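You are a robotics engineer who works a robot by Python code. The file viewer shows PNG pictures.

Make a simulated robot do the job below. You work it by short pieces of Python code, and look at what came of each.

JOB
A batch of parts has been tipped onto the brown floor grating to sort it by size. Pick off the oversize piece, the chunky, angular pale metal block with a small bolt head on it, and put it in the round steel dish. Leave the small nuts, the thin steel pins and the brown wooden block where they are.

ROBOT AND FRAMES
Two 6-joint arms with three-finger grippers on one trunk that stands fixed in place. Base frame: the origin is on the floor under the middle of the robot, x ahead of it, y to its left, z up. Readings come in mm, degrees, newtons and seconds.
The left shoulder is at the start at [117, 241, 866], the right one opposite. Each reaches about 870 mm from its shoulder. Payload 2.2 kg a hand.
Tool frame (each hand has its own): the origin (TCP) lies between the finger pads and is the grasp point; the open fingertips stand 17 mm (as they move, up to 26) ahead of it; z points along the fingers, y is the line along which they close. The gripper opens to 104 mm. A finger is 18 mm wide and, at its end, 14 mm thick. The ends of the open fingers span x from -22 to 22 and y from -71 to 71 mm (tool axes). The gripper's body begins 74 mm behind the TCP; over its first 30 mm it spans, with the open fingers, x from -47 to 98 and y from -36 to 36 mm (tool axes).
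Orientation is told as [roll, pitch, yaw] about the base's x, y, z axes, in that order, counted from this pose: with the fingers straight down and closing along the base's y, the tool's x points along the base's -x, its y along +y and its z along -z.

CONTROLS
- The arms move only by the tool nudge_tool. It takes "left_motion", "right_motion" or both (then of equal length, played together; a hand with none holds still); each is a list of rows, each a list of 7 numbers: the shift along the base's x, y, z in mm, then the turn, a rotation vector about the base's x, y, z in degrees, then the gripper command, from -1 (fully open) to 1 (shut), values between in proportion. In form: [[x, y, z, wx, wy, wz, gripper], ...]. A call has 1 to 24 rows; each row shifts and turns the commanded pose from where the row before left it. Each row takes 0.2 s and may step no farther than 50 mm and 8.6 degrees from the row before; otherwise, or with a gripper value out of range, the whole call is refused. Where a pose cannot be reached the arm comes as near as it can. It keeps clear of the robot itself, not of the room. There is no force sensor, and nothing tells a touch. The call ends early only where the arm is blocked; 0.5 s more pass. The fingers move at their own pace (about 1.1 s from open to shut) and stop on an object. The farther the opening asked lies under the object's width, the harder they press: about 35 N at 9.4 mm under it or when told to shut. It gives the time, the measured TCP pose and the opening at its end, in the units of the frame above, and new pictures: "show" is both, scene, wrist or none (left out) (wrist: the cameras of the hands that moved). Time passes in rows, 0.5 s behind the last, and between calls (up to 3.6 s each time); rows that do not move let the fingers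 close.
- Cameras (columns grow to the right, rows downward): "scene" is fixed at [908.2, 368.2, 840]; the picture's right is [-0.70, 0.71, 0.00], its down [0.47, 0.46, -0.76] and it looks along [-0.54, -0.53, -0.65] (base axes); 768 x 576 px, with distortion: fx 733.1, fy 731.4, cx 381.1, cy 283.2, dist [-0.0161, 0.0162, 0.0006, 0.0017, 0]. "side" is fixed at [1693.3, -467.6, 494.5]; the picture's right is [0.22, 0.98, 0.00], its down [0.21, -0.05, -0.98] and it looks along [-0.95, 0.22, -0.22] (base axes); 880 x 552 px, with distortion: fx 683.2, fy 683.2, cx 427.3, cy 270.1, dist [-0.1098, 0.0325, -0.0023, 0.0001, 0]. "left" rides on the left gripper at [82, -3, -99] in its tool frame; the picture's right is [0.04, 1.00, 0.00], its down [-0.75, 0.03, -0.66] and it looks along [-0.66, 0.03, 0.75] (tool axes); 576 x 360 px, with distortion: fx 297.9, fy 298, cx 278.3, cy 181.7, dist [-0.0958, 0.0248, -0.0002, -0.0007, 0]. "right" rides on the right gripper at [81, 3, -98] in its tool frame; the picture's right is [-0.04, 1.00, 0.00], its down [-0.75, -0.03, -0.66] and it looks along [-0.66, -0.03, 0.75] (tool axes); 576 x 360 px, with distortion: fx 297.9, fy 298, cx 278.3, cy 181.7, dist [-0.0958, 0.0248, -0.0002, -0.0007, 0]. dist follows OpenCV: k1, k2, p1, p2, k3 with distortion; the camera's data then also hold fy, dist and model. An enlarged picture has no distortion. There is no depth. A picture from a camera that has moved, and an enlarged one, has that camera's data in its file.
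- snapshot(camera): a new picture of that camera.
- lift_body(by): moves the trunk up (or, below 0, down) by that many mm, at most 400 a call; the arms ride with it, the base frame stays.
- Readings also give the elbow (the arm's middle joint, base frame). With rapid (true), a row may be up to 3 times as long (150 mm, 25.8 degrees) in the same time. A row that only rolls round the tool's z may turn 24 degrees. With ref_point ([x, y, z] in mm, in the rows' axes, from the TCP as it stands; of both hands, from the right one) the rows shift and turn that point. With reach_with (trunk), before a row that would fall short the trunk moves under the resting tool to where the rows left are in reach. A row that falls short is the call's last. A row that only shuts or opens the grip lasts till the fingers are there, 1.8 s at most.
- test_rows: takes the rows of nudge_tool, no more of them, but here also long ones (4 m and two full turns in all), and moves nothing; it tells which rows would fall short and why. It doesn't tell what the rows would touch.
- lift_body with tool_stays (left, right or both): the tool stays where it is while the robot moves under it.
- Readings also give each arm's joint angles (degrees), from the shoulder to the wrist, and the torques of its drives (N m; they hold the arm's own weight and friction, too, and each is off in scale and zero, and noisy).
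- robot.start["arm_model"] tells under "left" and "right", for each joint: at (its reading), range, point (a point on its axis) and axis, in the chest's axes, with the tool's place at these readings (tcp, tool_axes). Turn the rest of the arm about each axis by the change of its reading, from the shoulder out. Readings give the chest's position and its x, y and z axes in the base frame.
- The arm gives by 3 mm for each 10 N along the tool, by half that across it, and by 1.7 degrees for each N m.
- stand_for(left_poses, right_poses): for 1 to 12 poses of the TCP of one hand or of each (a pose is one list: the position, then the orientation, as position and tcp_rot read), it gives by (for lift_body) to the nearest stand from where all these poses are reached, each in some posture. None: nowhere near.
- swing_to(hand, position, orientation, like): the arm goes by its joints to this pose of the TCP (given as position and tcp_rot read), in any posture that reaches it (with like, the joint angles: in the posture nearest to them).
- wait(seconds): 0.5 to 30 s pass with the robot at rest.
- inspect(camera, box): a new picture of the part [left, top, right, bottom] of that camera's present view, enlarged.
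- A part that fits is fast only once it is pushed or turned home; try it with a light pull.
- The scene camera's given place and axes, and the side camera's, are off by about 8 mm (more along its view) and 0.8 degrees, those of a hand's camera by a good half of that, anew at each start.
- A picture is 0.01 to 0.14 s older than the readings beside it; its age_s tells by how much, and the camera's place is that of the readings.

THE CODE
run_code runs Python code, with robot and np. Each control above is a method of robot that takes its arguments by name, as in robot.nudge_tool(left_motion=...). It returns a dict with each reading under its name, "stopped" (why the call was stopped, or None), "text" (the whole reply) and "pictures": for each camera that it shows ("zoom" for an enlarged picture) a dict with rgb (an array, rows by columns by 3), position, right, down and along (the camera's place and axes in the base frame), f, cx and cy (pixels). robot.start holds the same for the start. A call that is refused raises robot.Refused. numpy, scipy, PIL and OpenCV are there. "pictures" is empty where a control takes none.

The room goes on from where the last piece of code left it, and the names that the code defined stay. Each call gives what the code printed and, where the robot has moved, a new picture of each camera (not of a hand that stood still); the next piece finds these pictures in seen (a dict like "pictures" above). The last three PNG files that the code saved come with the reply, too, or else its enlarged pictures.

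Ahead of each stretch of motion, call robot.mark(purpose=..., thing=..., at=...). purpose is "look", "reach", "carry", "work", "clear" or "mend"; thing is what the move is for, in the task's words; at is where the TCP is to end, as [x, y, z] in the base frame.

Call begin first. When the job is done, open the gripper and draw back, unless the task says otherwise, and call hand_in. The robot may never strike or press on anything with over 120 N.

Request:
begin()

```text
The code runs in /workdir/runs/start0.
t: 0.0
left_position: [573.7, 241.0, 455.8]
left_tcp_rot: [0.0, -0.1, 0.1]
left_opening: 103.8
left_joint angles: [44.4, 0.0, 0.0, 93.1, 0.0, -115.2, 0.0]
left_joint torques: [19.46, 0.31, 0.3, 5.23, 0.08, -0.05, -0.11]
left_elbow: [275.3, 242.6, 562.2]
right_position: [241.0, -614.2, 327.6]
right_tcp_rot: [0.0, 0.0, -0.1]
right_opening: 104.1
right_joint angles: [-39.9, 83.4, 0.0, 89.7, 83.8, -27.8, -0.5]
right_joint torques: [2.01, 8.68, 0.55, -0.26, -0.04, -0.09, 0.01]
right_elbow: [96.8, -582.8, 819.3]
trunk travel left (down, up): [-66.0, 676.0]
chest position: [98.8, 0.2, 874.4]
chest axes: [[0.9257, 0.0001, -0.3783], [0.0, 1.0, 0.0002], [0.3783, -0.0002, 0.9257]]
at 0 s; pictures: scene, right, left, side
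```

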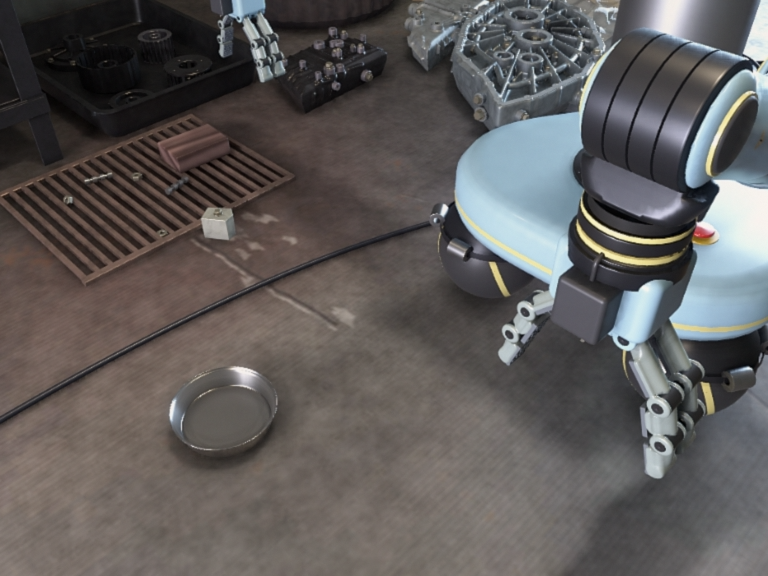

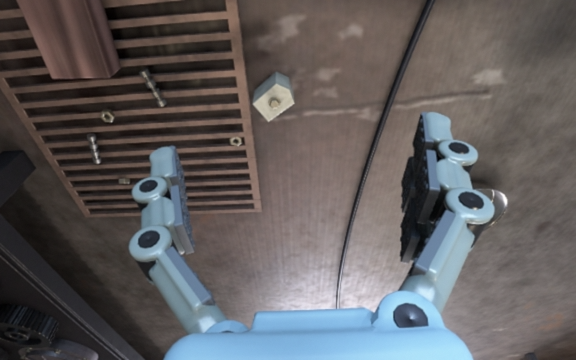

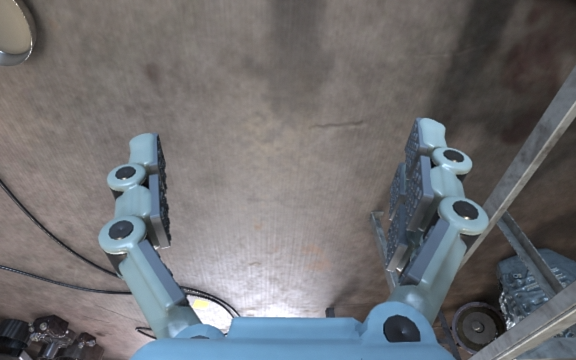

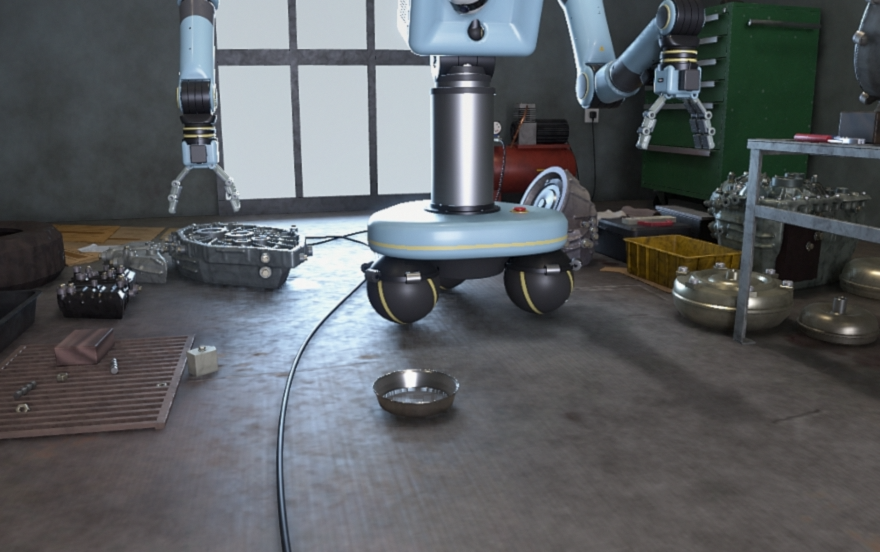

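```python
import cv2
from PIL import Image
S=robot.start
print(S.keys())
for k,p in S['pictures'].items():
    print(k,{a:(np.round(b,3).tolist() if a!='rgb' and not isinstance(b,str) else (b if isinstance(b,str) else b.shape)) for a,b in p.items()})
print(S['arm_model'])
z1=robot.inspect(camera='scene',box=[170,180,266,252])
z2=robot.inspect(camera='right',box=[225,60,321,130])
z3=robot.inspect(camera='side',box=[150,320,260,390])
for z in (z1,z2,z3):
    p=z['pictures']['zoom']
    print({a:(np.round(b,3).tolist() if a!='rgb' and not isinstance(b,str) else (b if isinstance(b,str) else b.shape)) for a,b in p.items()})
```

```text
dict_keys(['stopped', 'text', 't', 'left_position', 'left_tcp_rot', 'left_opening', 'left_joint angles', 'left_joint torques', 'left_elbow', 'right_position', 'right_tcp_rot', 'right_opening', 'right_joint angles', 'right_joint torques', 'right_elbow', 'trunk travel left (down, up)', 'chest position', 'chest axes', 'pictures', 'arm_model'])
scene {'position': [908.2, 368.2, 840.0], 'right': [-0.701, 0.713, 0.0], 'down': [0.466, 0.458, -0.757], 'along': [-0.54, -0.531, -0.653], 'f': 733.1, 'cx': 381.1, 'cy': 283.2, 'fy': 731.4, 'dist': [-0.016, 0.016, 0.001, 0.002, 0.0], 'model': 'radial', 'age_s': 0.025, 'rgb': (576, 768, 3)}
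right {'position': [161.5, -610.0, 424.6], 'right': [0.039, 0.999, -0.0], 'down': [0.753, -0.029, 0.657], 'along': [0.657, -0.026, -0.754], 'f': 297.9, 'cx': 278.3, 'cy': 181.7, 'fy': 298.0, 'dist': [-0.096, 0.025, -0.0, -0.001, 0.0], 'model': 'radial', 'age_s': 0.052, 'rgb': (360, 576, 3)}
left {'position': [492.1, 237.1, 554.7], 'right': [-0.042, 0.999, 0.0], 'down': [0.753, 0.031, 0.657], 'along': [0.657, 0.028, -0.754], 'f': 297.9, 'cx': 278.3, 'cy': 181.7, 'fy': 298.0, 'dist': [-0.096, 0.025, -0.0, -0.001, 0.0], 'model': 'radial', 'age_s': 0.028, 'rgb': (360, 576, 3)}
side {'position': [1693.3, -467.6, 494.5], 'right': [0.221, 0.975, 0.0], 'down': [0.215, -0.049, -0.975], 'along': [-0.951, 0.215, -0.22], 'f': 683.2, 'cx': 427.3, 'cy': 270.1, 'fy': 683.2, 'dist': [-0.11, 0.032, -0.002, 0.0, 0.0], 'model': 'radial', 'age_s': 0.046, 'rgb': (552, 880, 3)}
{'left': {'at': [44.39, 0.01, 0.0, 93.1, 0.0, -115.17, -0.01], 'range': [[-66.0, 170.0], [-23.0, 147.0], [0.0, 0.0], [2.0, 144.0], [-164.0, 164.0], [-115.0, 115.0], [-172.0, 172.0]], 'point': [[19.5, 170.4, 0.1], [19.5, 241.4, 0.1], [91.6, 241.4, -73.5], [281.5, 241.3, -223.8], [372.4, 241.3, -169.6], [517.9, 241.4, -10.7], [538.8, 241.3, -61.6]], 'axis': [[-0.0001, -1.0, 0.0002], [0.7143, 0.0001, 0.6998], [0.0, 0.0, 0.0], [0.0, -1.0, 0.0001], [-0.6754, -0.0001, -0.7374], [0.0, -1.0, 0.0001], [-0.3802, 0.0001, 0.9249]], 'slides': [False, False, False, False, False, False, False], 'tcp': [598.5, 241.3, -206.9], 'tool_axes': [[-0.9249, 0.0002, -0.3802], [0.0002, 1.0, 0.0], [0.3802, -0.0001, -0.9249]]}, 'right': {'at': [-39.91, 83.37, 0.0, 89.72, 83.81, -27.85, -0.51], 'range': [[-66.0, 170.0], [-23.0, 147.0], [0.0, 0.0], [2.0, 144.0], [-164.0, 164.0], [-115.0, 115.0], [-172.0, 172.0]], 'point': [[19.5, -170.0, 0.2], [19.5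, -241.0, 0.2], [11.9, -343.3, -8.9], [17.4, -581.9, -49.7], [92.8, -612.7, -117.3], [258.0, -613.8, -255.6], [278.8, -613.8, -306.5]], 'axis': [[-0.0001, -1.0, 0.0002], [-0.7673, 0.0002, 0.6412], [0.0, 0.0, 0.0], [0.6369, -0.1154, 0.7622], [0.767, -0.0051, -0.6417], [-0.0088, -1.0, -0.0026], [0.3785, -0.0009, -0.9256]], 'slides': [False, False, False, False, False, False, False], 'tcp': [338.3, -613.9, -452.0], 'tool_axes': [[-0.9256, 0.0002, -0.3785], [0.0006, 1.0, -0.0007], [0.3785, -0.0009, -0.9256]]}}
{'position': [908.2, 368.2, 840.0], 'right': [-0.701, 0.713, 0.0], 'down': [0.466, 0.458, -0.757], 'along': [-0.54, -0.531, -0.653], 'f': 5826.1, 'cx': 1683.5, 'cy': 824.5, 'age_s': 0.025, 'rgb': (576, 768, 3)}
{'position': [161.5, -610.0, 424.6], 'right': [0.039, 0.999, -0.0], 'down': [0.753, -0.029, 0.657], 'along': [0.657, -0.026, -0.754], 'f': 1480.6, 'cx': 314.7, 'cy': 616.0, 'age_s': 0.052, 'rgb': (358, 576, 3)}
{'position': [1693.3, -467.6, 494.5], 'right': [0.221, 0.975, 0.0], 'down': [0.215, -0.049, -0.975], 'along': [-0.951, 0.215, -0.22], 'f': 5162.2, 'cx': 2148.1, 'cy': -380.6, 'age_s': 0.046, 'rgb': (548, 880, 3)}
at 0 s; pictures: 002_zoom.png, 003_zoom.png, 004_zoom.png
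```

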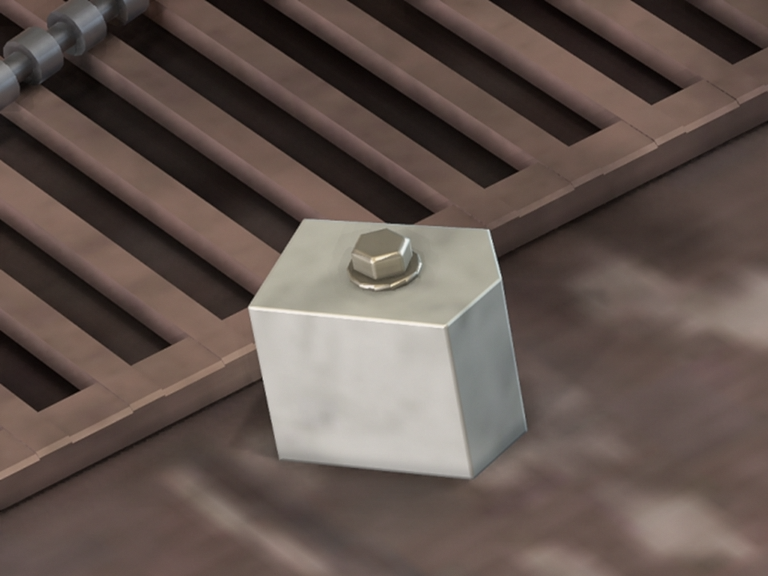

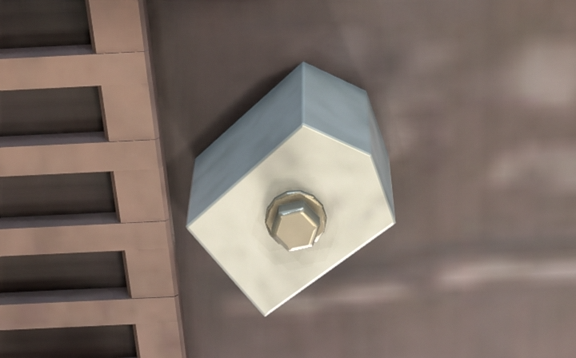

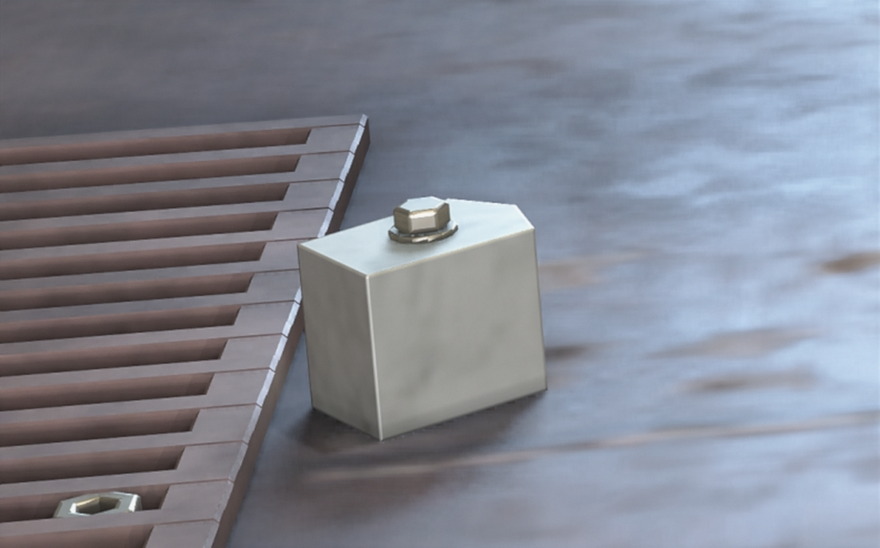

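```python
def ray(p,uv):
    K=np.array([[p['f'],0,p['cx']],[0,p.get('fy',p['f']),p['cy']],[0,0,1.]])
    d=np.array(p.get('dist',[0]*5),float)
    x,y=cv2.undistortPoints(np.array([[uv]],float),K,d)[0,0]
    v=x*np.array(p['right'])+y*np.array(p['down'])+np.array(p['along'])
    return np.array(p['position'],float),v/np.linalg.norm(v)
def onz(p,uv,z):
    o,v=ray(p,uv); return o+v*(z-o[2])/v[2]
def tri(rs):
    A=np.zeros((3,3));b=np.zeros(3)
    for o,v in rs:
        M=np.eye(3)-np.outer(v,v);A+=M;b+=M@o
    X=np.linalg.solve(A,b)
    return X,[round(float(np.linalg.norm(np.cross(X-o,v))),1) for o,v in rs]
def proj(p,X):
    K=np.array([[p['f'],0,p['cx']],[0,p.get('fy',p['f']),p['cy']],[0,0,1.]])
    d=np.array(p.get('dist',[0]*5),float)
    R=np.array([p['right'],p['down'],p['along']],float)
    Xc=(np.atleast_2d(X)-np.array(p['position']))@R.T
    return cv2.projectPoints(Xc,np.zeros(3),np.zeros(3),K,d)[0][:,0]
Z1,Z2,Z3=[z['pictures']['zoom'] for z in (z1,z2,z3)]
sc=dict(A=(249,307),B=(446,326),C=(501,279),D=(489,229),E=(303,220),A0=(279,459),B0=(471,478),C0=(527,430))
rt=dict(E=(188,227),A=(265,316),B=(395,223),C=(371,154),D=(303,124),D0=(303,62),C0=(365,90),E0=(195,158))
sd=dict(E=(299,243),A=(368,277),B=(534,228),C=(516,205),D=(450,199),E0=(313,407),A0=(381,440),B0=(547,389))
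for k in ['A','B','C','D','E','A0','B0','C0','E0']:
    rs=[ray(P,d[k]) for P,d in ((Z1,sc),(Z2,rt),(Z3,sd)) if k in d]
    X,e=tri(rs);print(k,X.round(1),e)
for n,P,d in (('sc',Z1,sc),('rt',Z2,rt),('sd',Z3,sd)):
    for k in d:
        print(n,k,onz(P,d[k],0 if '0' in k else 47).round(1))
z4=robot.inspect(camera='scene',box=[150,350,300,470])
z5=robot.inspect(camera='side',box=[355,350,480,430])
z6=robot.inspect(camera='scene',box=[0,100,320,300])
```

```text
A [ 368.  -634.1   48. ] [10.6, 6.3, 9.8]
B [ 340.6 -596.    48.2] [10.4, 6.2, 9.2]
C [ 320.7 -602.1   48.2] [10.5, 6.3, 9.1]
D [ 311.5 -619.6   48.5] [11.1, 6.6, 9.5]
E [ 339.5 -653.6   48.5] [10.8, 6.4, 9.6]
A0 [ 354.9 -641.6   -5.1] [7.3, 7.3]
B0 [ 328.  -602.    -4.4] [7.5, 7.5]
C0 [ 318.8 -599.    16.7] [4.9, 4.9]
E0 [ 349.5 -654.1   -3.2] [0.6, 0.6]
sc A [ 354.4 -643.2   47. ]
sc B [ 326.9 -604.5   47. ]
sc C [ 306.6 -610.5   47. ]
sc D [ 296.3 -629.    47. ]
sc E [ 325.  -663.5   47. ]
sc A0 [ 352.6 -646.6    0. ]
sc B0 [ 325.1 -607.9    0. ]
sc C0 [ 304.2 -613.7    0. ]
rt E [ 347.1 -652.1   47. ]
rt A [ 375.5 -632.6   47. ]
rt B [ 348.1 -595.2   47. ]
rt C [ 328.1 -601.5   47. ]
rt D [ 319.2 -619.2   47. ]
rt D0 [ 320.5 -619.6    0. ]
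rt C0 [ 329.3 -601.9    0. ]
rt E0 [ 348.  -653.2    0. ]
sd E [ 364.3 -652.7   47. ]
sd A [ 394.7 -632.8   47. ]
sd B [ 365.6 -594.9   47. ]
sd C [ 345.9 -600.8   47. ]
sd D [ 337.1 -618.1   47. ]
sd E0 [ 357.9 -653.5    0. ]
sd A0 [ 385.7 -633.9    0. ]
sd B0 [ 358.  -595.3    0. ]
at 0 s; pictures: 005_zoom.png, 006_zoom.png, 007_zoom.png
```

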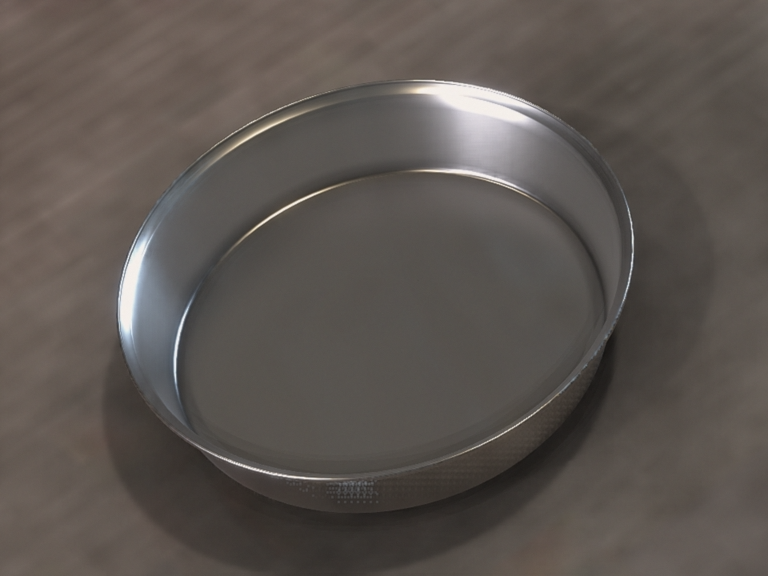

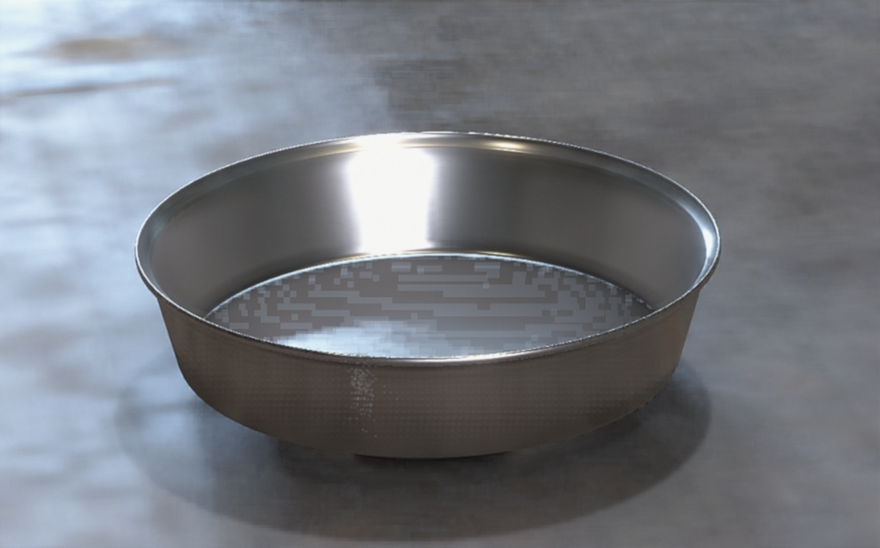

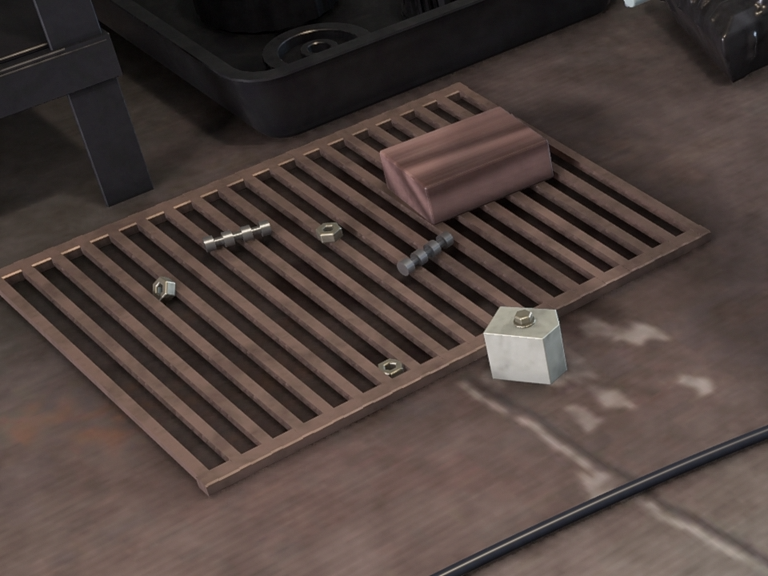

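```python
from scipy.optimize import least_squares
Z4,Z5,Z6=[z['pictures']['zoom'] for z in (z4,z5,z6)]
rim4=[(118,315),(135,238),(200,157),(300,101),(420,80),(520,98),(600,155),(633,250),(612,332),(540,408),(440,459),(320,479),(220,458),(150,402)]
rim5=[(135,255),(170,197),(280,150),(430,131),(570,146),(680,187),(720,245),(690,292),(600,339),(440,364),(290,349),(180,310)]
def circ(P):
    A=np.c_[2*P[:,:2],np.ones(len(P))];s=np.linalg.lstsq(A,(P[:,:2]**2).sum(1),rcond=None)[0]
    r=np.sqrt(s[2]+s[0]**2+s[1]**2);return s[:2].round(1),round(r,1),np.std(np.linalg.norm(P[:,:2]-s[:2],axis=1)).round(2)
for h in (30,35,40,45,50):
    print(h,circ(np.array([onz(Z4,u,h) for u in rim4])),circ(np.array([onz(Z5,u,h) for u in rim5])))
bot4=[(176,360),(190,300),(260,222),(350,180),(430,170),(520,189),(580,240),(605,300)]
for h in (0,3,6): print('bot',h,circ(np.array([onz(Z4,u,h) for u in bot4])))
# grating edge
for uv in [(148,50),(163,170),(180,300)]: print('gr',onz(Z2,uv,8).round(1))
print(onz(Z3,(368,118),8),onz(Z3,(370,141),0))
o,v=ray(Z3,(370,141));X=onz(Z3,(370,141),0);o,v=ray(Z3,(368,118));print('h',(o+v*(X[0]-o[0])/v[0]))
print(robot.stand_for(right_poses=[[346,-622,36,0,0,-52],[610,-230,36,0,0,-52]])['text'])
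print(robot.test_rows(right_motion=[[105,-8,-190,0,0,-52,-0.4],[0,0,-102,0,0,0,-0.4],[0,0,100,0,0,0,1],[264,392,0,0,0,0,1],[0,0,-98,0,0,0,1]])['text'])
print(robot.test_rows(right_motion=[[105,-8,-190,0,0,-52,-0.4],[0,0,-102,0,0,0,-0.4],[0,0,100,0,0,0,1],[264,392,0,0,0,52,1],[0,0,-98,0,0,0,1]])['text'])
z7=robot.inspect(camera='right',box=[440,160,540,250])
z8=robot.inspect(camera='left',box=[0,0,96,80])
```

```text
30 (array([ 585.4, -262.5]), np.float64(75.5), np.float64(0.38)) (array([ 586.4, -238.2]), np.float64(76.9), np.float64(0.97))
35 (array([ 587.4, -258.6]), np.float64(75.0), np.float64(0.38)) (array([ 598.4, -240.7]), np.float64(76.1), np.float64(0.96))
40 (array([ 589.4, -254.7]), np.float64(74.6), np.float64(0.38)) (array([ 610.3, -243.2]), np.float64(75.3), np.float64(0.95))
45 (array([ 591.4, -250.8]), np.float64(74.1), np.float64(0.38)) (array([ 622.2, -245.6]), np.float64(74.4), np.float64(0.94))
50 (array([ 593.4, -246.9]), np.float64(73.6), np.float64(0.37)) (array([ 634.1, -248.1]), np.float64(73.6), np.float64(0.93))
bot 0 (array([ 585. , -263.1]), np.float64(64.1), np.float64(0.27))
bot 3 (array([ 586.2, -260.8]), np.float64(63.9), np.float64(0.26))
bot 6 (array([ 587.3, -258.6]), np.float64(63.7), np.float64(0.26))
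gr [ 312.5 -662.6    8. ]
gr [ 347.8 -662.1    8. ]
gr [ 390.9 -661.3    8. ]
[ 136.50917053 -661.99285929    8.        ] [ 134.0867889  -662.24713338    0.        ]
h [ 134.0867889  -662.29533646    7.24300128]
by: None
right hand would fall short: row 1, 2, 3, 4, 5 (row 1: the arm is stretched; short by 22.0 mm and 5.0 degrees; no clear posture reaches the last pose from here; with reach_with the robot looks for a place from which the rows are in reach)
right hand would fall short: row 1, 2, 3, 4, 5 (row 1: the arm is stretched; short by 22.0 mm and 5.0 degrees; no clear posture reaches the last pose from here; with reach_with the robot looks for a place from which the rows are in reach)
at 0 s; pictures: scene, side, 011_zoom.png, 012_zoom.png
```

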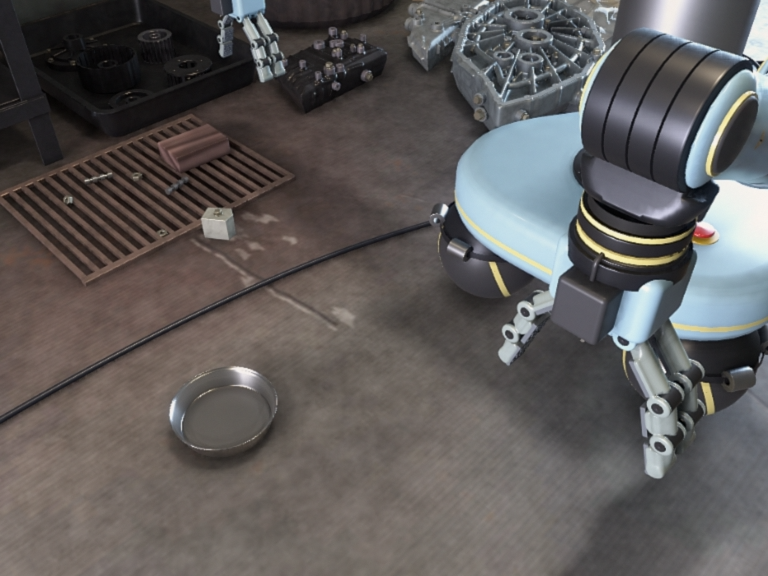

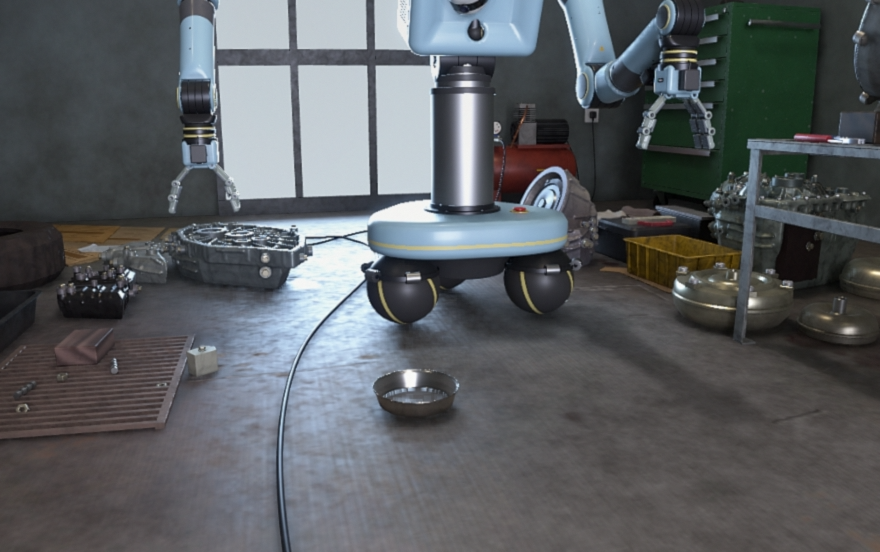

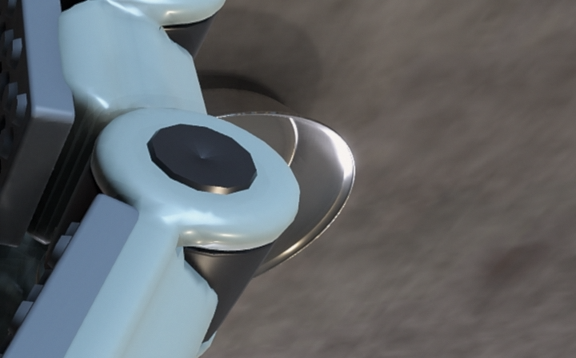

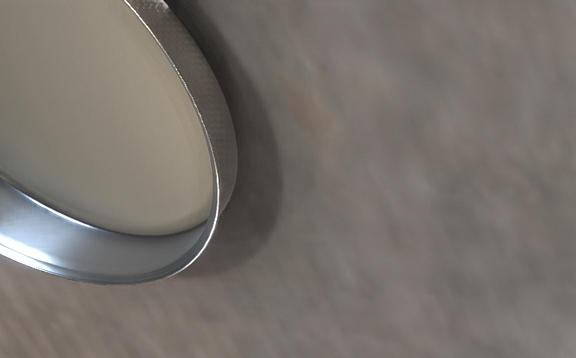

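```python
from scipy.spatial.transform import Rotation as Rot
Z7,Z8=[z['pictures']['zoom'] for z in (z7,z8)]
rim7=[(220,115),(280,114),(320,124),(348,148),(355,175),(342,208),(305,245),(260,275)]
rim8=[(128,0),(175,65),(205,130),(219,200),(207,245),(170,277),(120,284),(60,276),(0,255)]
for h in (35,40,45):
    for nm,Z,rim in (('r',Z7,rim7),('l',Z8,rim8)):
        P=np.array([onz(Z,u,h) for u in rim])
        r=least_squares(lambda c:np.linalg.norm(P[:,:2]-c,axis=1)-74.8,[600,-245])
        print(h,nm,circ(P),r.x.round(1),np.abs(r.fun).max().round(1))
def rpy(yaw,tilt,az):
    # yaw about z, then lean so the fingers point toward azimuth az by tilt
    a=np.radians(az);ax=np.array([np.sin(a),-np.cos(a),0])
    R=Rot.from_rotvec(ax*np.radians(tilt))*Rot.from_euler('z',yaw,degrees=True)
    return R
for nm,pos,az in (('block',[346,-622,36],-52),('dish',[605,-245,38],0)):
  for yaw in (-52,0):
    if nm=='block' and yaw==0: continue
    for tilt in (0,5,10,15,20,25,30,40):
        R=rpy(yaw,tilt,az)
        r=robot.stand_for(right_poses=[pos+R.as_euler('xyz',degrees=True).round(2).tolist()])
        print(nm,yaw,tilt,R.apply([0,0,-1]).round(2),r['text'])
```

```text
35 r (array([ 606.3, -243. ]), np.float64(74.2), np.float64(0.54)) [ 606.7 -243.7] 1.1
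35 l (array([ 608.8, -251.2]), np.float64(76.0), np.float64(0.47)) [ 609.9 -250.2] 1.2
40 r (array([ 600.6, -247.7]), np.float64(73.2), np.float64(0.53)) [ 601.6 -249.4] 1.2
40 l (array([ 607.7, -246.5]), np.float64(75.2), np.float64(0.46)) [ 608.1 -246.1] 0.7
45 r (array([ 594.9, -252.4]), np.float64(72.3), np.float64(0.52)) [ 596.5 -255.1] 1.4
45 l (array([ 606.6, -241.8]), np.float64(74.5), np.float64(0.46)) [ 606.3 -242.1] 0.7
block -52 0 [ 0.  0. -1.] by: None
block -52 5 [ 0.05 -0.07 -1.  ] by: None
block -52 10 [ 0.11 -0.14 -0.98] by: None
block -52 15 [ 0.16 -0.2  -0.97] by: None
block -52 20 [ 0.21 -0.27 -0.94] by: None
block -52 25 [ 0.26 -0.33 -0.91] by: None
block -52 30 [ 0.31 -0.39 -0.87] by: None
block -52 40 [ 0.4  -0.51 -0.77] by: None
dish -52 0 [ 0.  0. -1.] by: None
dish -52 5 [ 0.09  0.   -1.  ] by: None
dish -52 10 [ 0.17  0.   -0.98] by: None
dish -52 15 [ 0.26  0.   -0.97] by: None
dish -52 20 [ 0.34  0.   -0.94] by: None
dish -52 25 [ 0.42 -0.   -0.91] by: None
dish -52 30 [ 0.5   0.   -0.87] by: None
dish -52 40 [ 0.64  0.   -0.77] by: None
dish 0 0 [ 0.  0. -1.] by: None
dish 0 5 [ 0.09  0.   -1.  ] by: None
dish 0 10 [ 0.17  0.   -0.98] by: None
dish 0 15 [ 0.26  0.   -0.97] by: None
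dish 0 20 [ 0.34  0.   -0.94] by: None
dish 0 25 [ 0.42  0.   -0.91] by: None
dish 0 30 [ 0.5   0.   -0.87] by: None
dish 0 40 [ 0.64  0.   -0.77] by: None
at 0 s; pictures: scene, side
```

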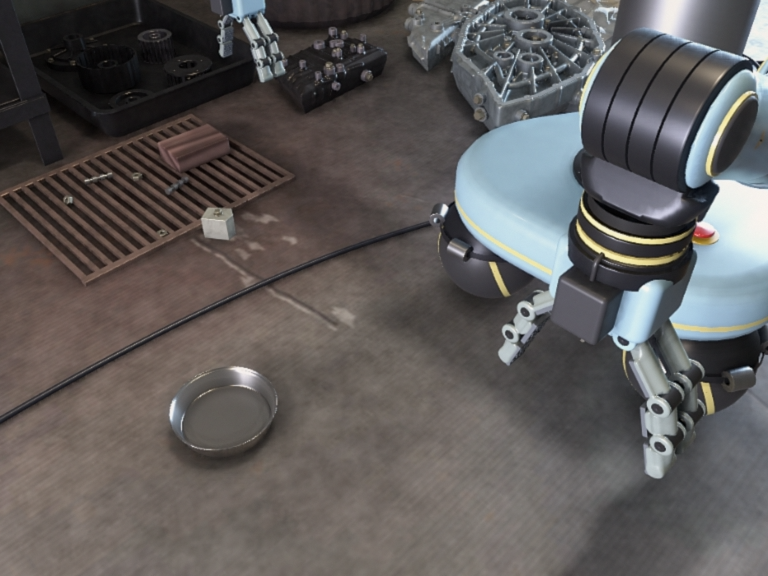

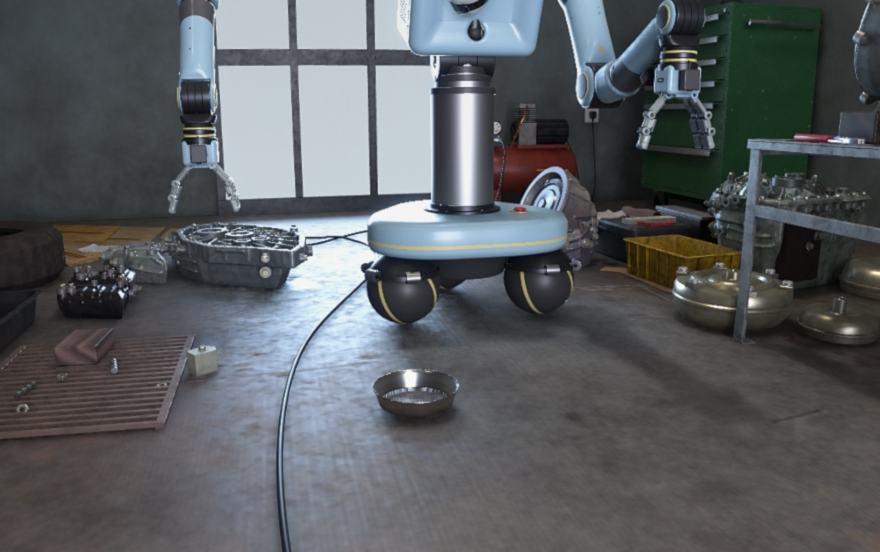

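```python
import time
t0=time.time()
for nm,xy,az,yaw in (('block',[346,-622],-65,-52),('dish',[605,-245],0,0)):
  for tilt in (0,15,30):
    out=[]
    for z in (200,160,130,100,80,60,45):
        R=rpy(yaw,tilt,az)
        r=robot.stand_for(right_poses=[xy+[z]+R.as_euler('xyz',degrees=True).round(2).tolist()])
        out.append((z,r.get('by')))
    print(nm,tilt,out)
print(r.keys(),time.time()-t0)
print(robot.test_rows(right_motion=[[105,-8,-240,0,0,-52,-0.4]])['text'])
print(robot.test_rows(right_motion=[[105,-8,-270,0,0,-52,-0.4]])['text'])
print(robot.test_rows(right_motion=[[105,-8,-292,0,0,-52,-0.4]])['text'])
```

```text
block 0 [(200, None), (160, None), (130, None), (100, None), (80, None), (60, None), (45, None)]
block 15 [(200, 0.0), (160, None), (130, None), (100, None), (80, None), (60, None), (45, None)]
block 30 [(200, 0.0), (160, 0.0), (130, None), (100, None), (80, None), (60, None), (45, None)]
dish 0 [(200, None), (160, None), (130, None), (100, None), (80, None), (60, None), (45, None)]
dish 15 [(200, None), (160, None), (130, None), (100, None), (80, None), (60, None), (45, None)]
dish 30 [(200, 0.0), (160, None), (130, None), (100, None), (80, None), (60, None), (45, None)]
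dict_keys(['stopped', 'text', 'by', 'pictures']) 5.153696060180664
right hand would fall short: row 1 (row 1: the arm is stretched; short by 68.0 mm and 13.0 degrees; no clear posture reaches the last pose from here; with reach_with the robot looks for a place from which the rows are in reach)
right hand would fall short: row 1 (row 1: the arm is stretched; short by 95.0 mm and 17.0 degrees; no clear posture reaches the last pose from here; with reach_with the robot looks for a place from which the rows are in reach)
right hand would fall short: row 1 (row 1: the arm is stretched; short by 116.0 mm and 19.0 degrees; no clear posture reaches the last pose from here; with reach_with the robot looks for a place from which the rows are in reach)
at 0 s; pictures: scene, side
```

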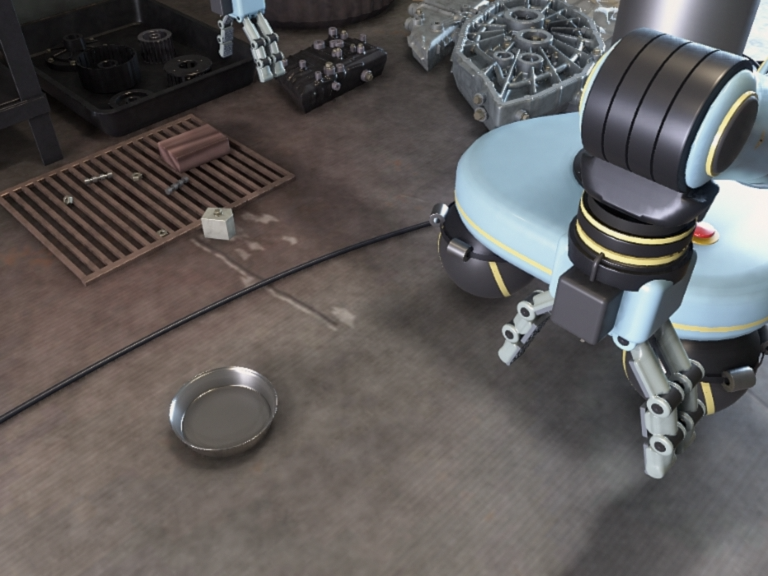

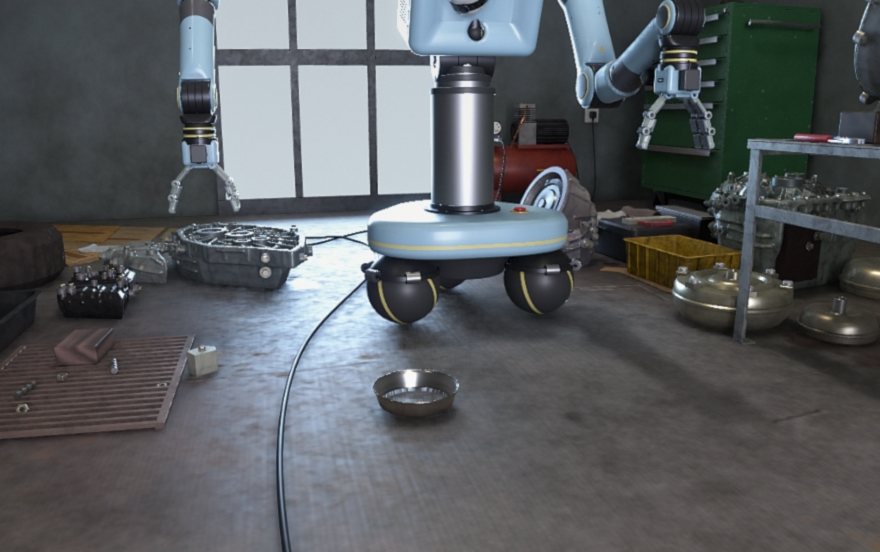

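```python
robot.mark(purpose='reach',thing='pale metal block',at=[241,-614,262])
r=robot.lift_body(by=-66)
print(r['text'])
```

```text
t: 1.4
left_position: [556.3, 241.1, 347.7]
left_tcp_rot: [0.0, 4.8, 0.0]
left_opening: 103.8
left_joint angles: [44.5, 0.0, 0.0, 94.1, 0.0, -115.1, 0.0]
left_joint torques: [16.63, -0.44, 0.98, 5.51, 0.01, -0.12, 0.05]
left_elbow: [267.4, 240.4, 476.5]
right_position: [216.2, -615.2, 251.5]
right_tcp_rot: [0.1, 4.5, 0.0]
right_opening: 104.1
right_joint angles: [-46.1, 89.7, 0.0, 90.1, 89.8, -20.1, 0.1]
right_joint torques: [1.55, 4.62, 0.38, -0.98, 0.09, -0.36, -0.01]
right_elbow: [148.3, -582.4, 770.4]
trunk travel left (down, up): [0.0, 742.0]
chest position: [122.9, 0.1, 807.2]
chest axes: [[0.8808, 0.0001, -0.4735], [0.0001, 1.0, 0.0002], [0.4735, -0.0002, 0.8808]]
the left hand was carried 18.0 mm aside
the right hand was carried 25.0 mm aside
at 1 s; pictures: scene, right, left, side
```

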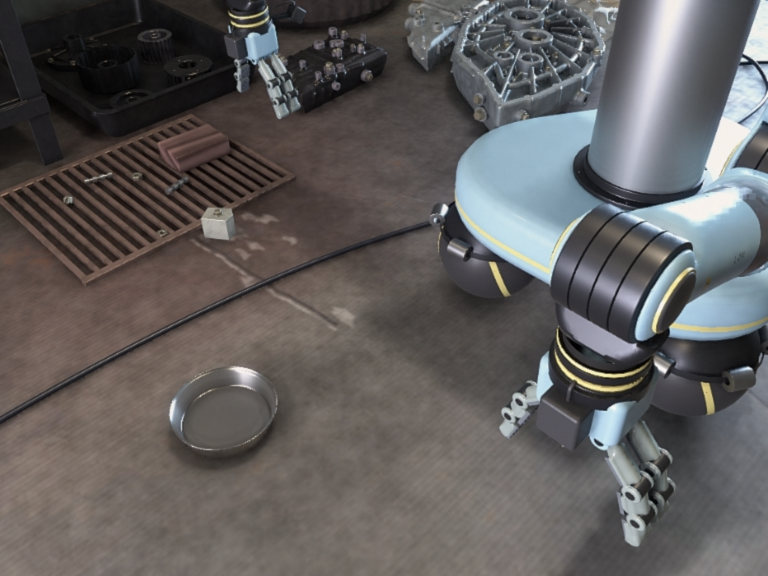

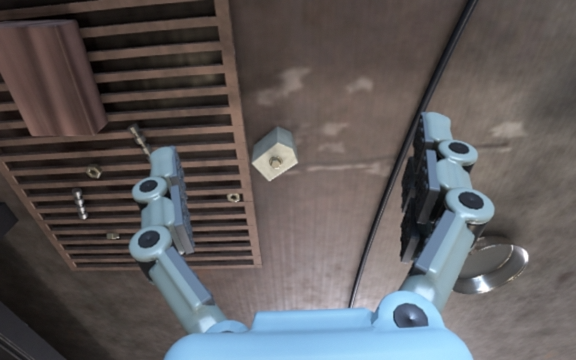

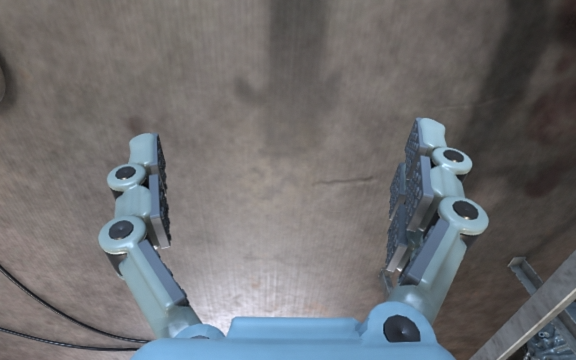

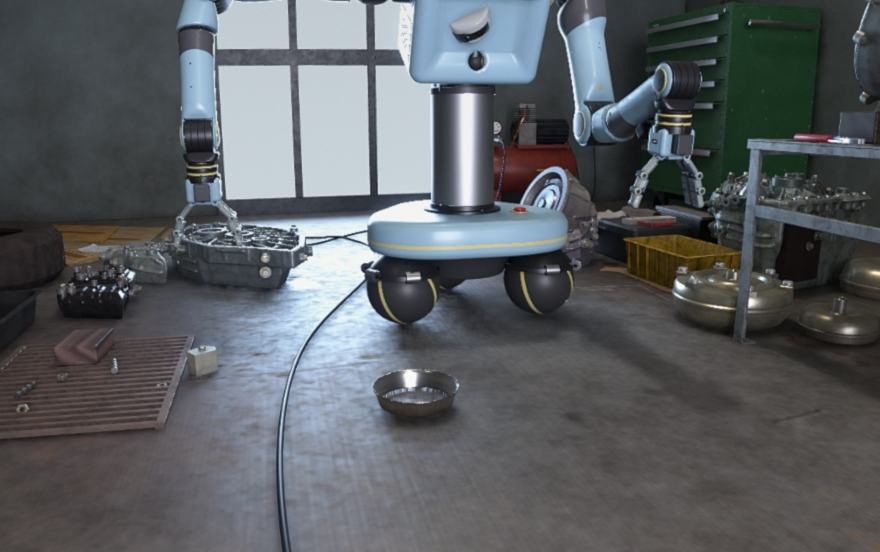

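```python
cur=r
def Rof(rot): return Rot.from_euler('xyz',rot,degrees=True)
def row_to(p0,R0,p1,R1,g): return list(np.array(p1,float)-np.array(p0,float))+list(np.degrees((R1*R0.inv()).as_rotvec()))+[g]
p0=np.array(cur['right_position']);R0=Rof(cur['right_tcp_rot'])
for nm,xy,az,yaw in (('block',[346,-622],-52,-52),('dish',[605,-245],0,0),('dish',[575,-245],0,0)):
  for tilt in (15,22,30):
    for z in (60,48,36):
        R=rpy(yaw,tilt,az)
        t=robot.test_rows(right_motion=[row_to(p0,R0,xy+[z],R,-0.4)])
        print(nm,xy,tilt,z,t['text'][:170])
z9=robot.inspect(camera='right',box=[227,120,323,190])
z10=robot.inspect(camera='right',box=[440,220,550,305])
```

```text
block [346, -622] 15 60 every row is in reach
block [346, -622] 15 48 every row is in reach
block [346, -622] 15 36 right hand would fall short: row 1 (row 1: the arm is stretched; short by 13.0 mm and 3.0 degrees; no clear posture reaches the last pose from here; with reach_with the r
block [346, -622] 22 60 every row is in reach
block [346, -622] 22 48 every row is in reach
block [346, -622] 22 36 right hand would fall short: row 1 (row 1: the arm is stretched; short by 6.0 mm and 1.0 degrees; no clear posture reaches the last pose from here; with reach_with the ro
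block [346, -622] 30 60 every row is in reach
block [346, -622] 30 48 every row is in reach
block [346, -622] 30 36 right hand would fall short: row 1 (row 1: the arm is stretched; short by 4.0 mm and 1.0 degrees; no clear posture reaches the last pose from here; with reach_with the ro
dish [605, -245] 15 60 right hand would fall short: row 1 (row 1: the arm is stretched; short by 14.0 mm and 0.0 degrees; no clear posture reaches the last pose from here; with reach_with the r
dish [605, -245] 15 48 right hand would fall short: row 1 (row 1: the arm is stretched; short by 29.0 mm and 1.0 degrees; no clear posture reaches the last pose from here; with reach_with the r
dish [605, -245] 15 36 right hand would fall short: row 1 (row 1: the arm is stretched; short by 45.0 mm and 1.0 degrees; no clear posture reaches the last pose from here; with reach_with the r
dish [605, -245] 22 60 every row is in reach
dish [605, -245] 22 48 right hand would fall short: row 1 (row 1: the arm is stretched; short by 17.0 mm and 1.0 degrees; no clear posture reaches the last pose from here; with reach_with the r
dish [605, -245] 22 36 right hand would fall short: row 1 (row 1: the arm is stretched; short by 33.0 mm and 1.0 degrees; no clear posture reaches the last pose from here; with reach_with the r
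dish [605, -245] 30 60 every row is in reach
dish [605, -245] 30 48 right hand would fall short: row 1 (row 1: the arm is stretched; short by 11.0 mm and 1.0 degrees; no clear posture reaches the last pose from here; with reach_with the r
dish [605, -245] 30 36 right hand would fall short: row 1 (row 1: the arm is stretched; short by 26.0 mm and 1.0 degrees; no clear posture reaches the last pose from here; with reach_with the r
dish [575, -245] 15 60 every row is in reach
dish [575, -245] 15 48 every row is in reach
dish [575, -245] 15 36 right hand would fall short: row 1 (row 1: the arm is stretched; short by 17.0 mm and 1.0 degrees; no clear posture reaches the last pose from here; with reach_with the r
dish [575, -245] 22 60 every row is in reach
dish [575, -245] 22 48 every row is in reach
dish [575, -245] 22 36 right hand would fall short: row 1 (row 1: the arm is stretched; short by 7.0 mm and 0.0 degrees; no clear posture reaches the last pose from here; with reach_with the ro
dish [575, -245] 30 60 every row is in reach
dish [575, -245] 30 48 every row is in reach
dish [575, -245] 30 36 right hand would fall short: row 1 (row 1: the arm is stretched; short by 3.0 mm and 0.0 degrees; no clear posture reaches the last pose from here; with reach_with the ro
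at 1 s; pictures: scene, side, 114_zoom.png, 115_zoom.png
```

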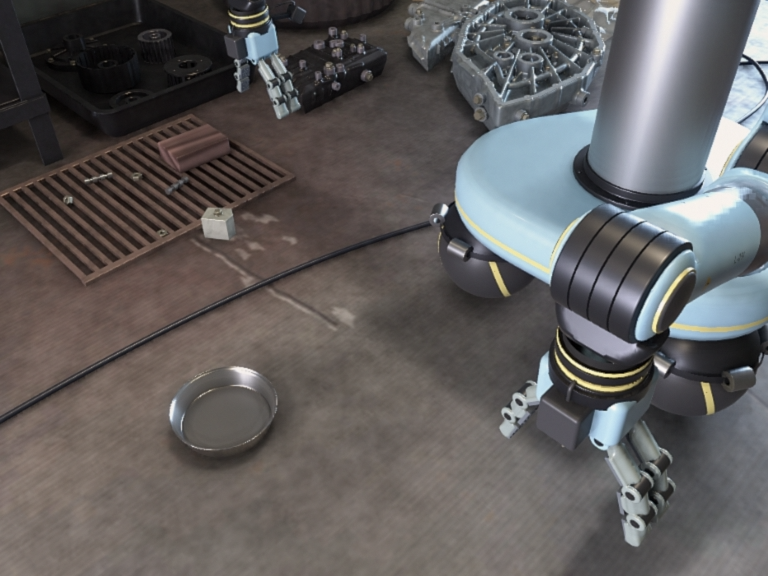

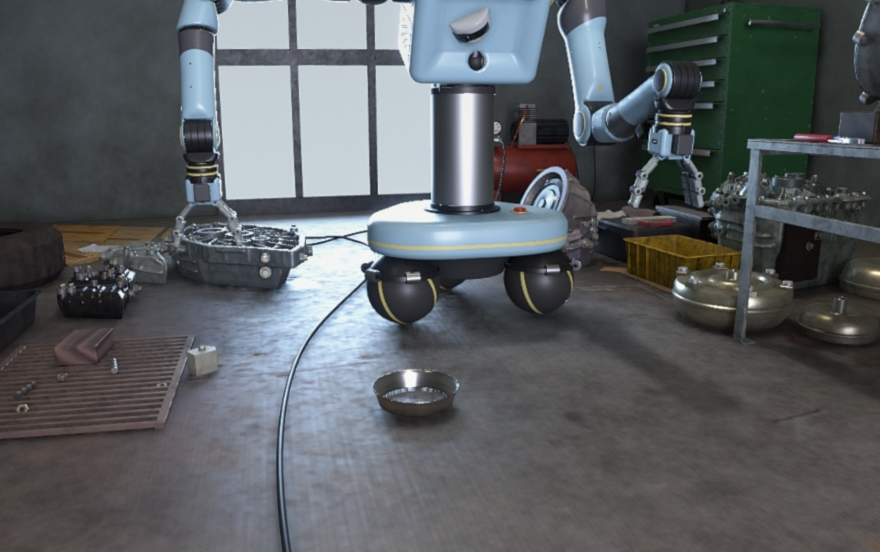

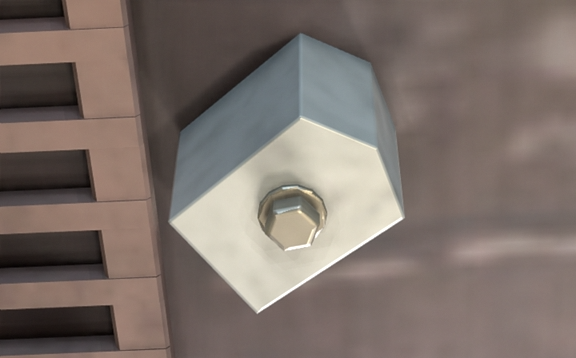

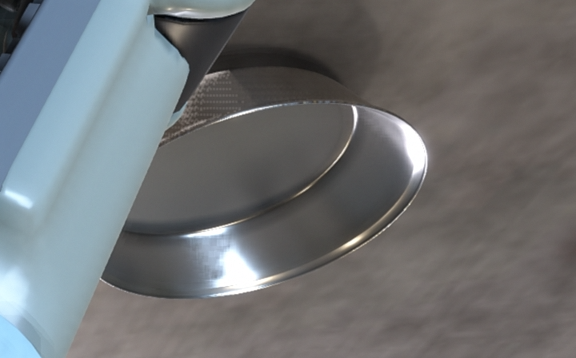

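```python
Z9,Z10=[z['pictures']['zoom'] for z in (z9,z10)]
rt2=dict(E=(169,220),A=(257,313),B=(404,217),C=(377,148),D=(300,117),D0=(301,33),C0=(371,62),E0=(181,130))
for k in rt2: print(k,onz(Z9,rt2[k],0 if '0' in k else 48).round(1), tri([ray(Z9,rt2[k]),ray(Z2,rt[k])]))
rim10=[(160,146),(220,119),(290,102),(350,103),(400,118),(428,160),(408,208),(350,252),(270,286),(190,298),(130,293),(103,281)]
for h in (36,38,40,42):
    P=np.array([onz(Z10,u,h) for u in rim10]);print(h,circ(P))
M=S['arm_model']['right']
def fk(q,rd):
    R=np.eye(3);t=np.zeros(3)
    for i in range(7):
        a=np.array(M['axis'][i]);
        if np.linalg.norm(a)<.5: continue
        Ri=Rot.from_rotvec(a/np.linalg.norm(a)*np.radians(q[i]-M['at'][i])).as_matrix();p=np.array(M['point'][i])
        t=t+R@(p-Ri@p);R=R@Ri
    C=np.array(rd['chest axes']).T
    return C@(R@np.array(M['tcp'])+t)+np.array(rd['chest position']), C@R@np.array(M['tool_axes']).T
T0=np.diag([-1,1,-1.])
print(fk(cur['right_joint angles'],cur),cur['right_position'])
idx=[0,1,3,4,5,6]
def ik(p,R,q0,rd):
    def f(x):
        q=np.zeros(7);q[idx]=x;pp,RR=fk(q,rd)
        return np.r_[pp-p,Rot.from_matrix(RR@(R.as_matrix()@T0).T).as_rotvec()*300,(x-np.array(q0)[idx])*0.002]
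    s=least_squares(f,np.array(q0)[idx]);q=np.zeros(7);q[idx]=s.x;return q,np.linalg.norm(s.fun[:6])
from scipy.spatial.transform import Slerp
def sim(way,q,n=8):
    for (pa,Ra),(pb,Rb) in zip(way[:-1],way[1:]):
        sl=Slerp([0,1],Rot.concatenate([Ra,Rb]))
        for s in np.linspace(0,1,n+1)[1:]:
            q,e=ik(np.array(pa)*(1-s)+np.array(pb)*s,sl(s),q,cur);print('  ',q[idx].round(0),round(e,1))
        print('  --')
    return q
for tilt in (18,22):
    Rg=rpy(-52,tilt,-52);d=Rg.apply([0,0,-1]);G=np.array([343,-616,44.]);Rd=rpy(0,tilt,0)
    print(tilt)
    sim([(p0,R0),(G-80*d,Rg),(G,Rg),(G+[0,0,80],Rg),([578,-245,125],Rd),([578,-245,47],Rd)],cur['right_joint angles'],4)
```

```text
E [ 341.3 -651.6   48. ] (array([ 363.63226494, -656.07618463,   13.29369235]), [0.2, 0.2])
A [ 369.9 -632.    48. ] (array([ 391.70195351, -634.22595065,   18.39137026]), [0.1, 0.1])
B [ 342.6 -595.    48. ] (array([ 363.74258078, -593.65905653,   15.3141123 ]), [0.3, 0.3])
C [ 323.2 -601.3   48. ] (array([ 341.16359371, -600.6081456 ,   17.30411398]), [0.2, 0.2])
D [ 314.3 -618.9   48. ] (array([ 332.14413957, -619.87498976,   15.94992023]), [0.1, 0.1])
D0 [ 316.6 -619.    -0. ] (array([ 333.56478597, -620.0745788 ,  -34.80651202]), [0.3, 0.3])
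C0 [ 325.5 -601.1    0. ] (array([ 342.05060315, -600.81204149,  -32.20407104]), [0.5, 0.5])
E0 [ 343.7 -652.2    0. ] (array([ 363.37071635, -656.50277744,  -34.88943931]), [0.2, 0.2])
36 (array([ 599.3, -244.9]), np.float64(73.2), np.float64(0.54))
38 (array([ 596.4, -247.2]), np.float64(72.7), np.float64(0.53))
40 (array([ 593.6, -249.5]), np.float64(72.3), np.float64(0.53))
42 (array([ 590.7, -251.8]), np.float64(71.8), np.float64(0.53))
(array([ 215.55185549, -613.45621906,  251.58797992]), array([[-0.99701401,  0.00316214, -0.0772151 ],
       [ 0.00281067,  0.99999364,  0.00225836],
       [ 0.07722159,  0.00202901, -0.99701663]])) [216.2, -615.2, 251.5]
18
   [-21.  66.  86.  67. -39.   9.] 0.0
   [-10.  55.  81.  55. -41.  20.] 0.0
   [ -1.  46.  75.  43. -40.  33.] 0.0
   [  7.  38.  67.  30. -38.  46.] 0.0
  --
   [ 11.  36.  60.  32. -35.  41.] 0.0
   [ 16.  34.  51.  33. -32.  35.] 0.0
   [ 23.  32.  40.  37. -28.  26.] 0.0
   [ 33.  30.  20.  49. -21.   7.] 0.0
  --
   [ 24.  32.  38.  38. -28.  24.] 0.0
   [ 19.  34.  48.  35. -32.  32.] 0.0
   [ 14.  36.  56.  34. -35.  37.] 0.0
   [ 11.  39.  63.  34. -38.  41.] 0.0
  --
   [ 14.  31.  72.  23. -45.  36.] 0.0
   [ 20.  21.  74.  14. -50.  24.] 0.0
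   [ 28.  10.  71.   7. -53.  11.] 0.0
   [ 37.   0.  61.   1. -52.  -0.] 0.0
  --
   [ 40.   0.  54.   1. -47.  -0.] 0.0
   [ 42.   0.  46.   1. -42.  -0.] 0.0
   [ 46.   0.  35.   1. -35.  -1.] 0.0
   [ 57.   0.  11.   1. -22.  -1.] 0.8
  --
22
   [-22.  66.  86.  66. -37.  11.] 0.0
   [-12.  54.  82.  52. -39.  23.] 0.0
   [ -3.  45.  77.  38. -38.  37.] 0.0
   [  5.  36.  69.  22. -35.  53.] 0.0
  --
   [  9.  34.  62.  24. -32.  48.] 0.0
   [ 14.  33.  53.  26. -28.  42.] 0.0
   [ 20.  31.  42.  30. -24.  33.] 0.0
   [ 30.  29.  25.  41. -17.  16.] 0.0
  --
   [ 22.  31.  40.  32. -24.  31.] 0.0
   [ 17.  33.  50.  29. -28.  38.] 0.0
   [ 13.  36.  58.  27. -32.  43.] 0.0
   [  9.  38.  64.  27. -35.  47.] 0.0
  --
   [ 12.  30.  73.  18. -41.  40.] 0.0
   [ 18.  20.  75.  11. -46.  27.] 0.0
   [ 26.  10.  72.   5. -48.  12.] 0.0
   [ 35.   0.  62.   1. -48.  -0.] 0.0
  --
   [ 37.   0.  56.   1. -43.  -0.] 0.0
   [ 40.   0.  48.   1. -38.  -0.] 0.0
   [ 44.   0.  38.   1. -32.  -1.] 0.0
   [ 51.   0.  21.   1. -22.  -1.] 0.0
  --
at 1 s; pictures: none, as the robot has not moved
```

```python
def rows_along(P,Rs,gs):
    return [row_to(P[i],Rs[i],P[i+1],Rs[i+1],gs[i]) for i in range(len(P)-1)]
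def ease(n,a=0.6):
    s=np.linspace(0,1,n+1);return (1-a)*s+a*(0.5-0.5*np.cos(np.pi*s))
def line(pa,Ra,pb,Rb,n,g):
    s=ease(n);sl=Slerp([0,1],Rot.concatenate([Ra,Rb]))
    P=[np.array(pa,float)*(1-x)+np.array(pb,float)*x for x in s]
    return rows_along(P,[sl(min(1,max(0,x))) for x in s],[g]*n)
TILT=24
Rg=rpy(-52,TILT,-52);d=Rg.apply([0,0,-1]);G=np.array([340,-615,44.]);PRE=G-70*d
rows=line(p0,R0,PRE,Rg,11,-0.35)
print(np.round(rows,1)[5]);t=robot.test_rows(right_motion=rows);print(t['text'])
if 'every row' in t['text']:
    robot.mark(purpose='reach',thing='pale metal block',at=G.tolist())
    cur=robot.nudge_tool(right_motion=rows);print(cur['text']);print(PRE,Rg.as_euler('xyz',degrees=True))
```

```text
[ 12.9   2.8 -17.5  -1.6  -3.2  -6.2  -0.4]
every row is in reach
t: 4.1
left_position: [556.6, 241.2, 347.7]
left_tcp_rot: [0.0, 4.8, 0.1]
left_opening: 103.8
left_joint angles: [44.5, 0.0, 0.0, 94.0, 0.0, -115.0, 0.0]
left_joint torques: [17.43, 0.39, 0.85, 4.67, 0.12, -0.22, 0.01]
left_elbow: [267.4, 240.4, 476.5]
right_position: [322.8, -590.9, 107.7]
right_tcp_rot: [0.1, -24.2, -52.1]
right_opening: 70.1
right_joint angles: [5.9, 34.4, 0.0, 66.2, 17.5, -31.4, 54.9]
right_joint torques: [0.86, 11.66, 0.46, 4.45, -0.37, 0.28, 0.07]
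right_elbow: [60.2, -432.7, 528.4]
right joints allow a turn about the tool's z of: [110.0, -220.0]
trunk travel left (down, up): [0.0, 742.0]
chest position: [122.8, 0.2, 807.4]
chest axes: [[0.881, 0.0001, -0.473], [0.0, 1.0, 0.0002], [0.473, -0.0001, 0.881]]
[ 322.47115428 -592.5641006   107.94818203] [-6.36110936e-15 -2.40000000e+01 -5.20000000e+01]
at 4 s; pictures: scene, right, side
```

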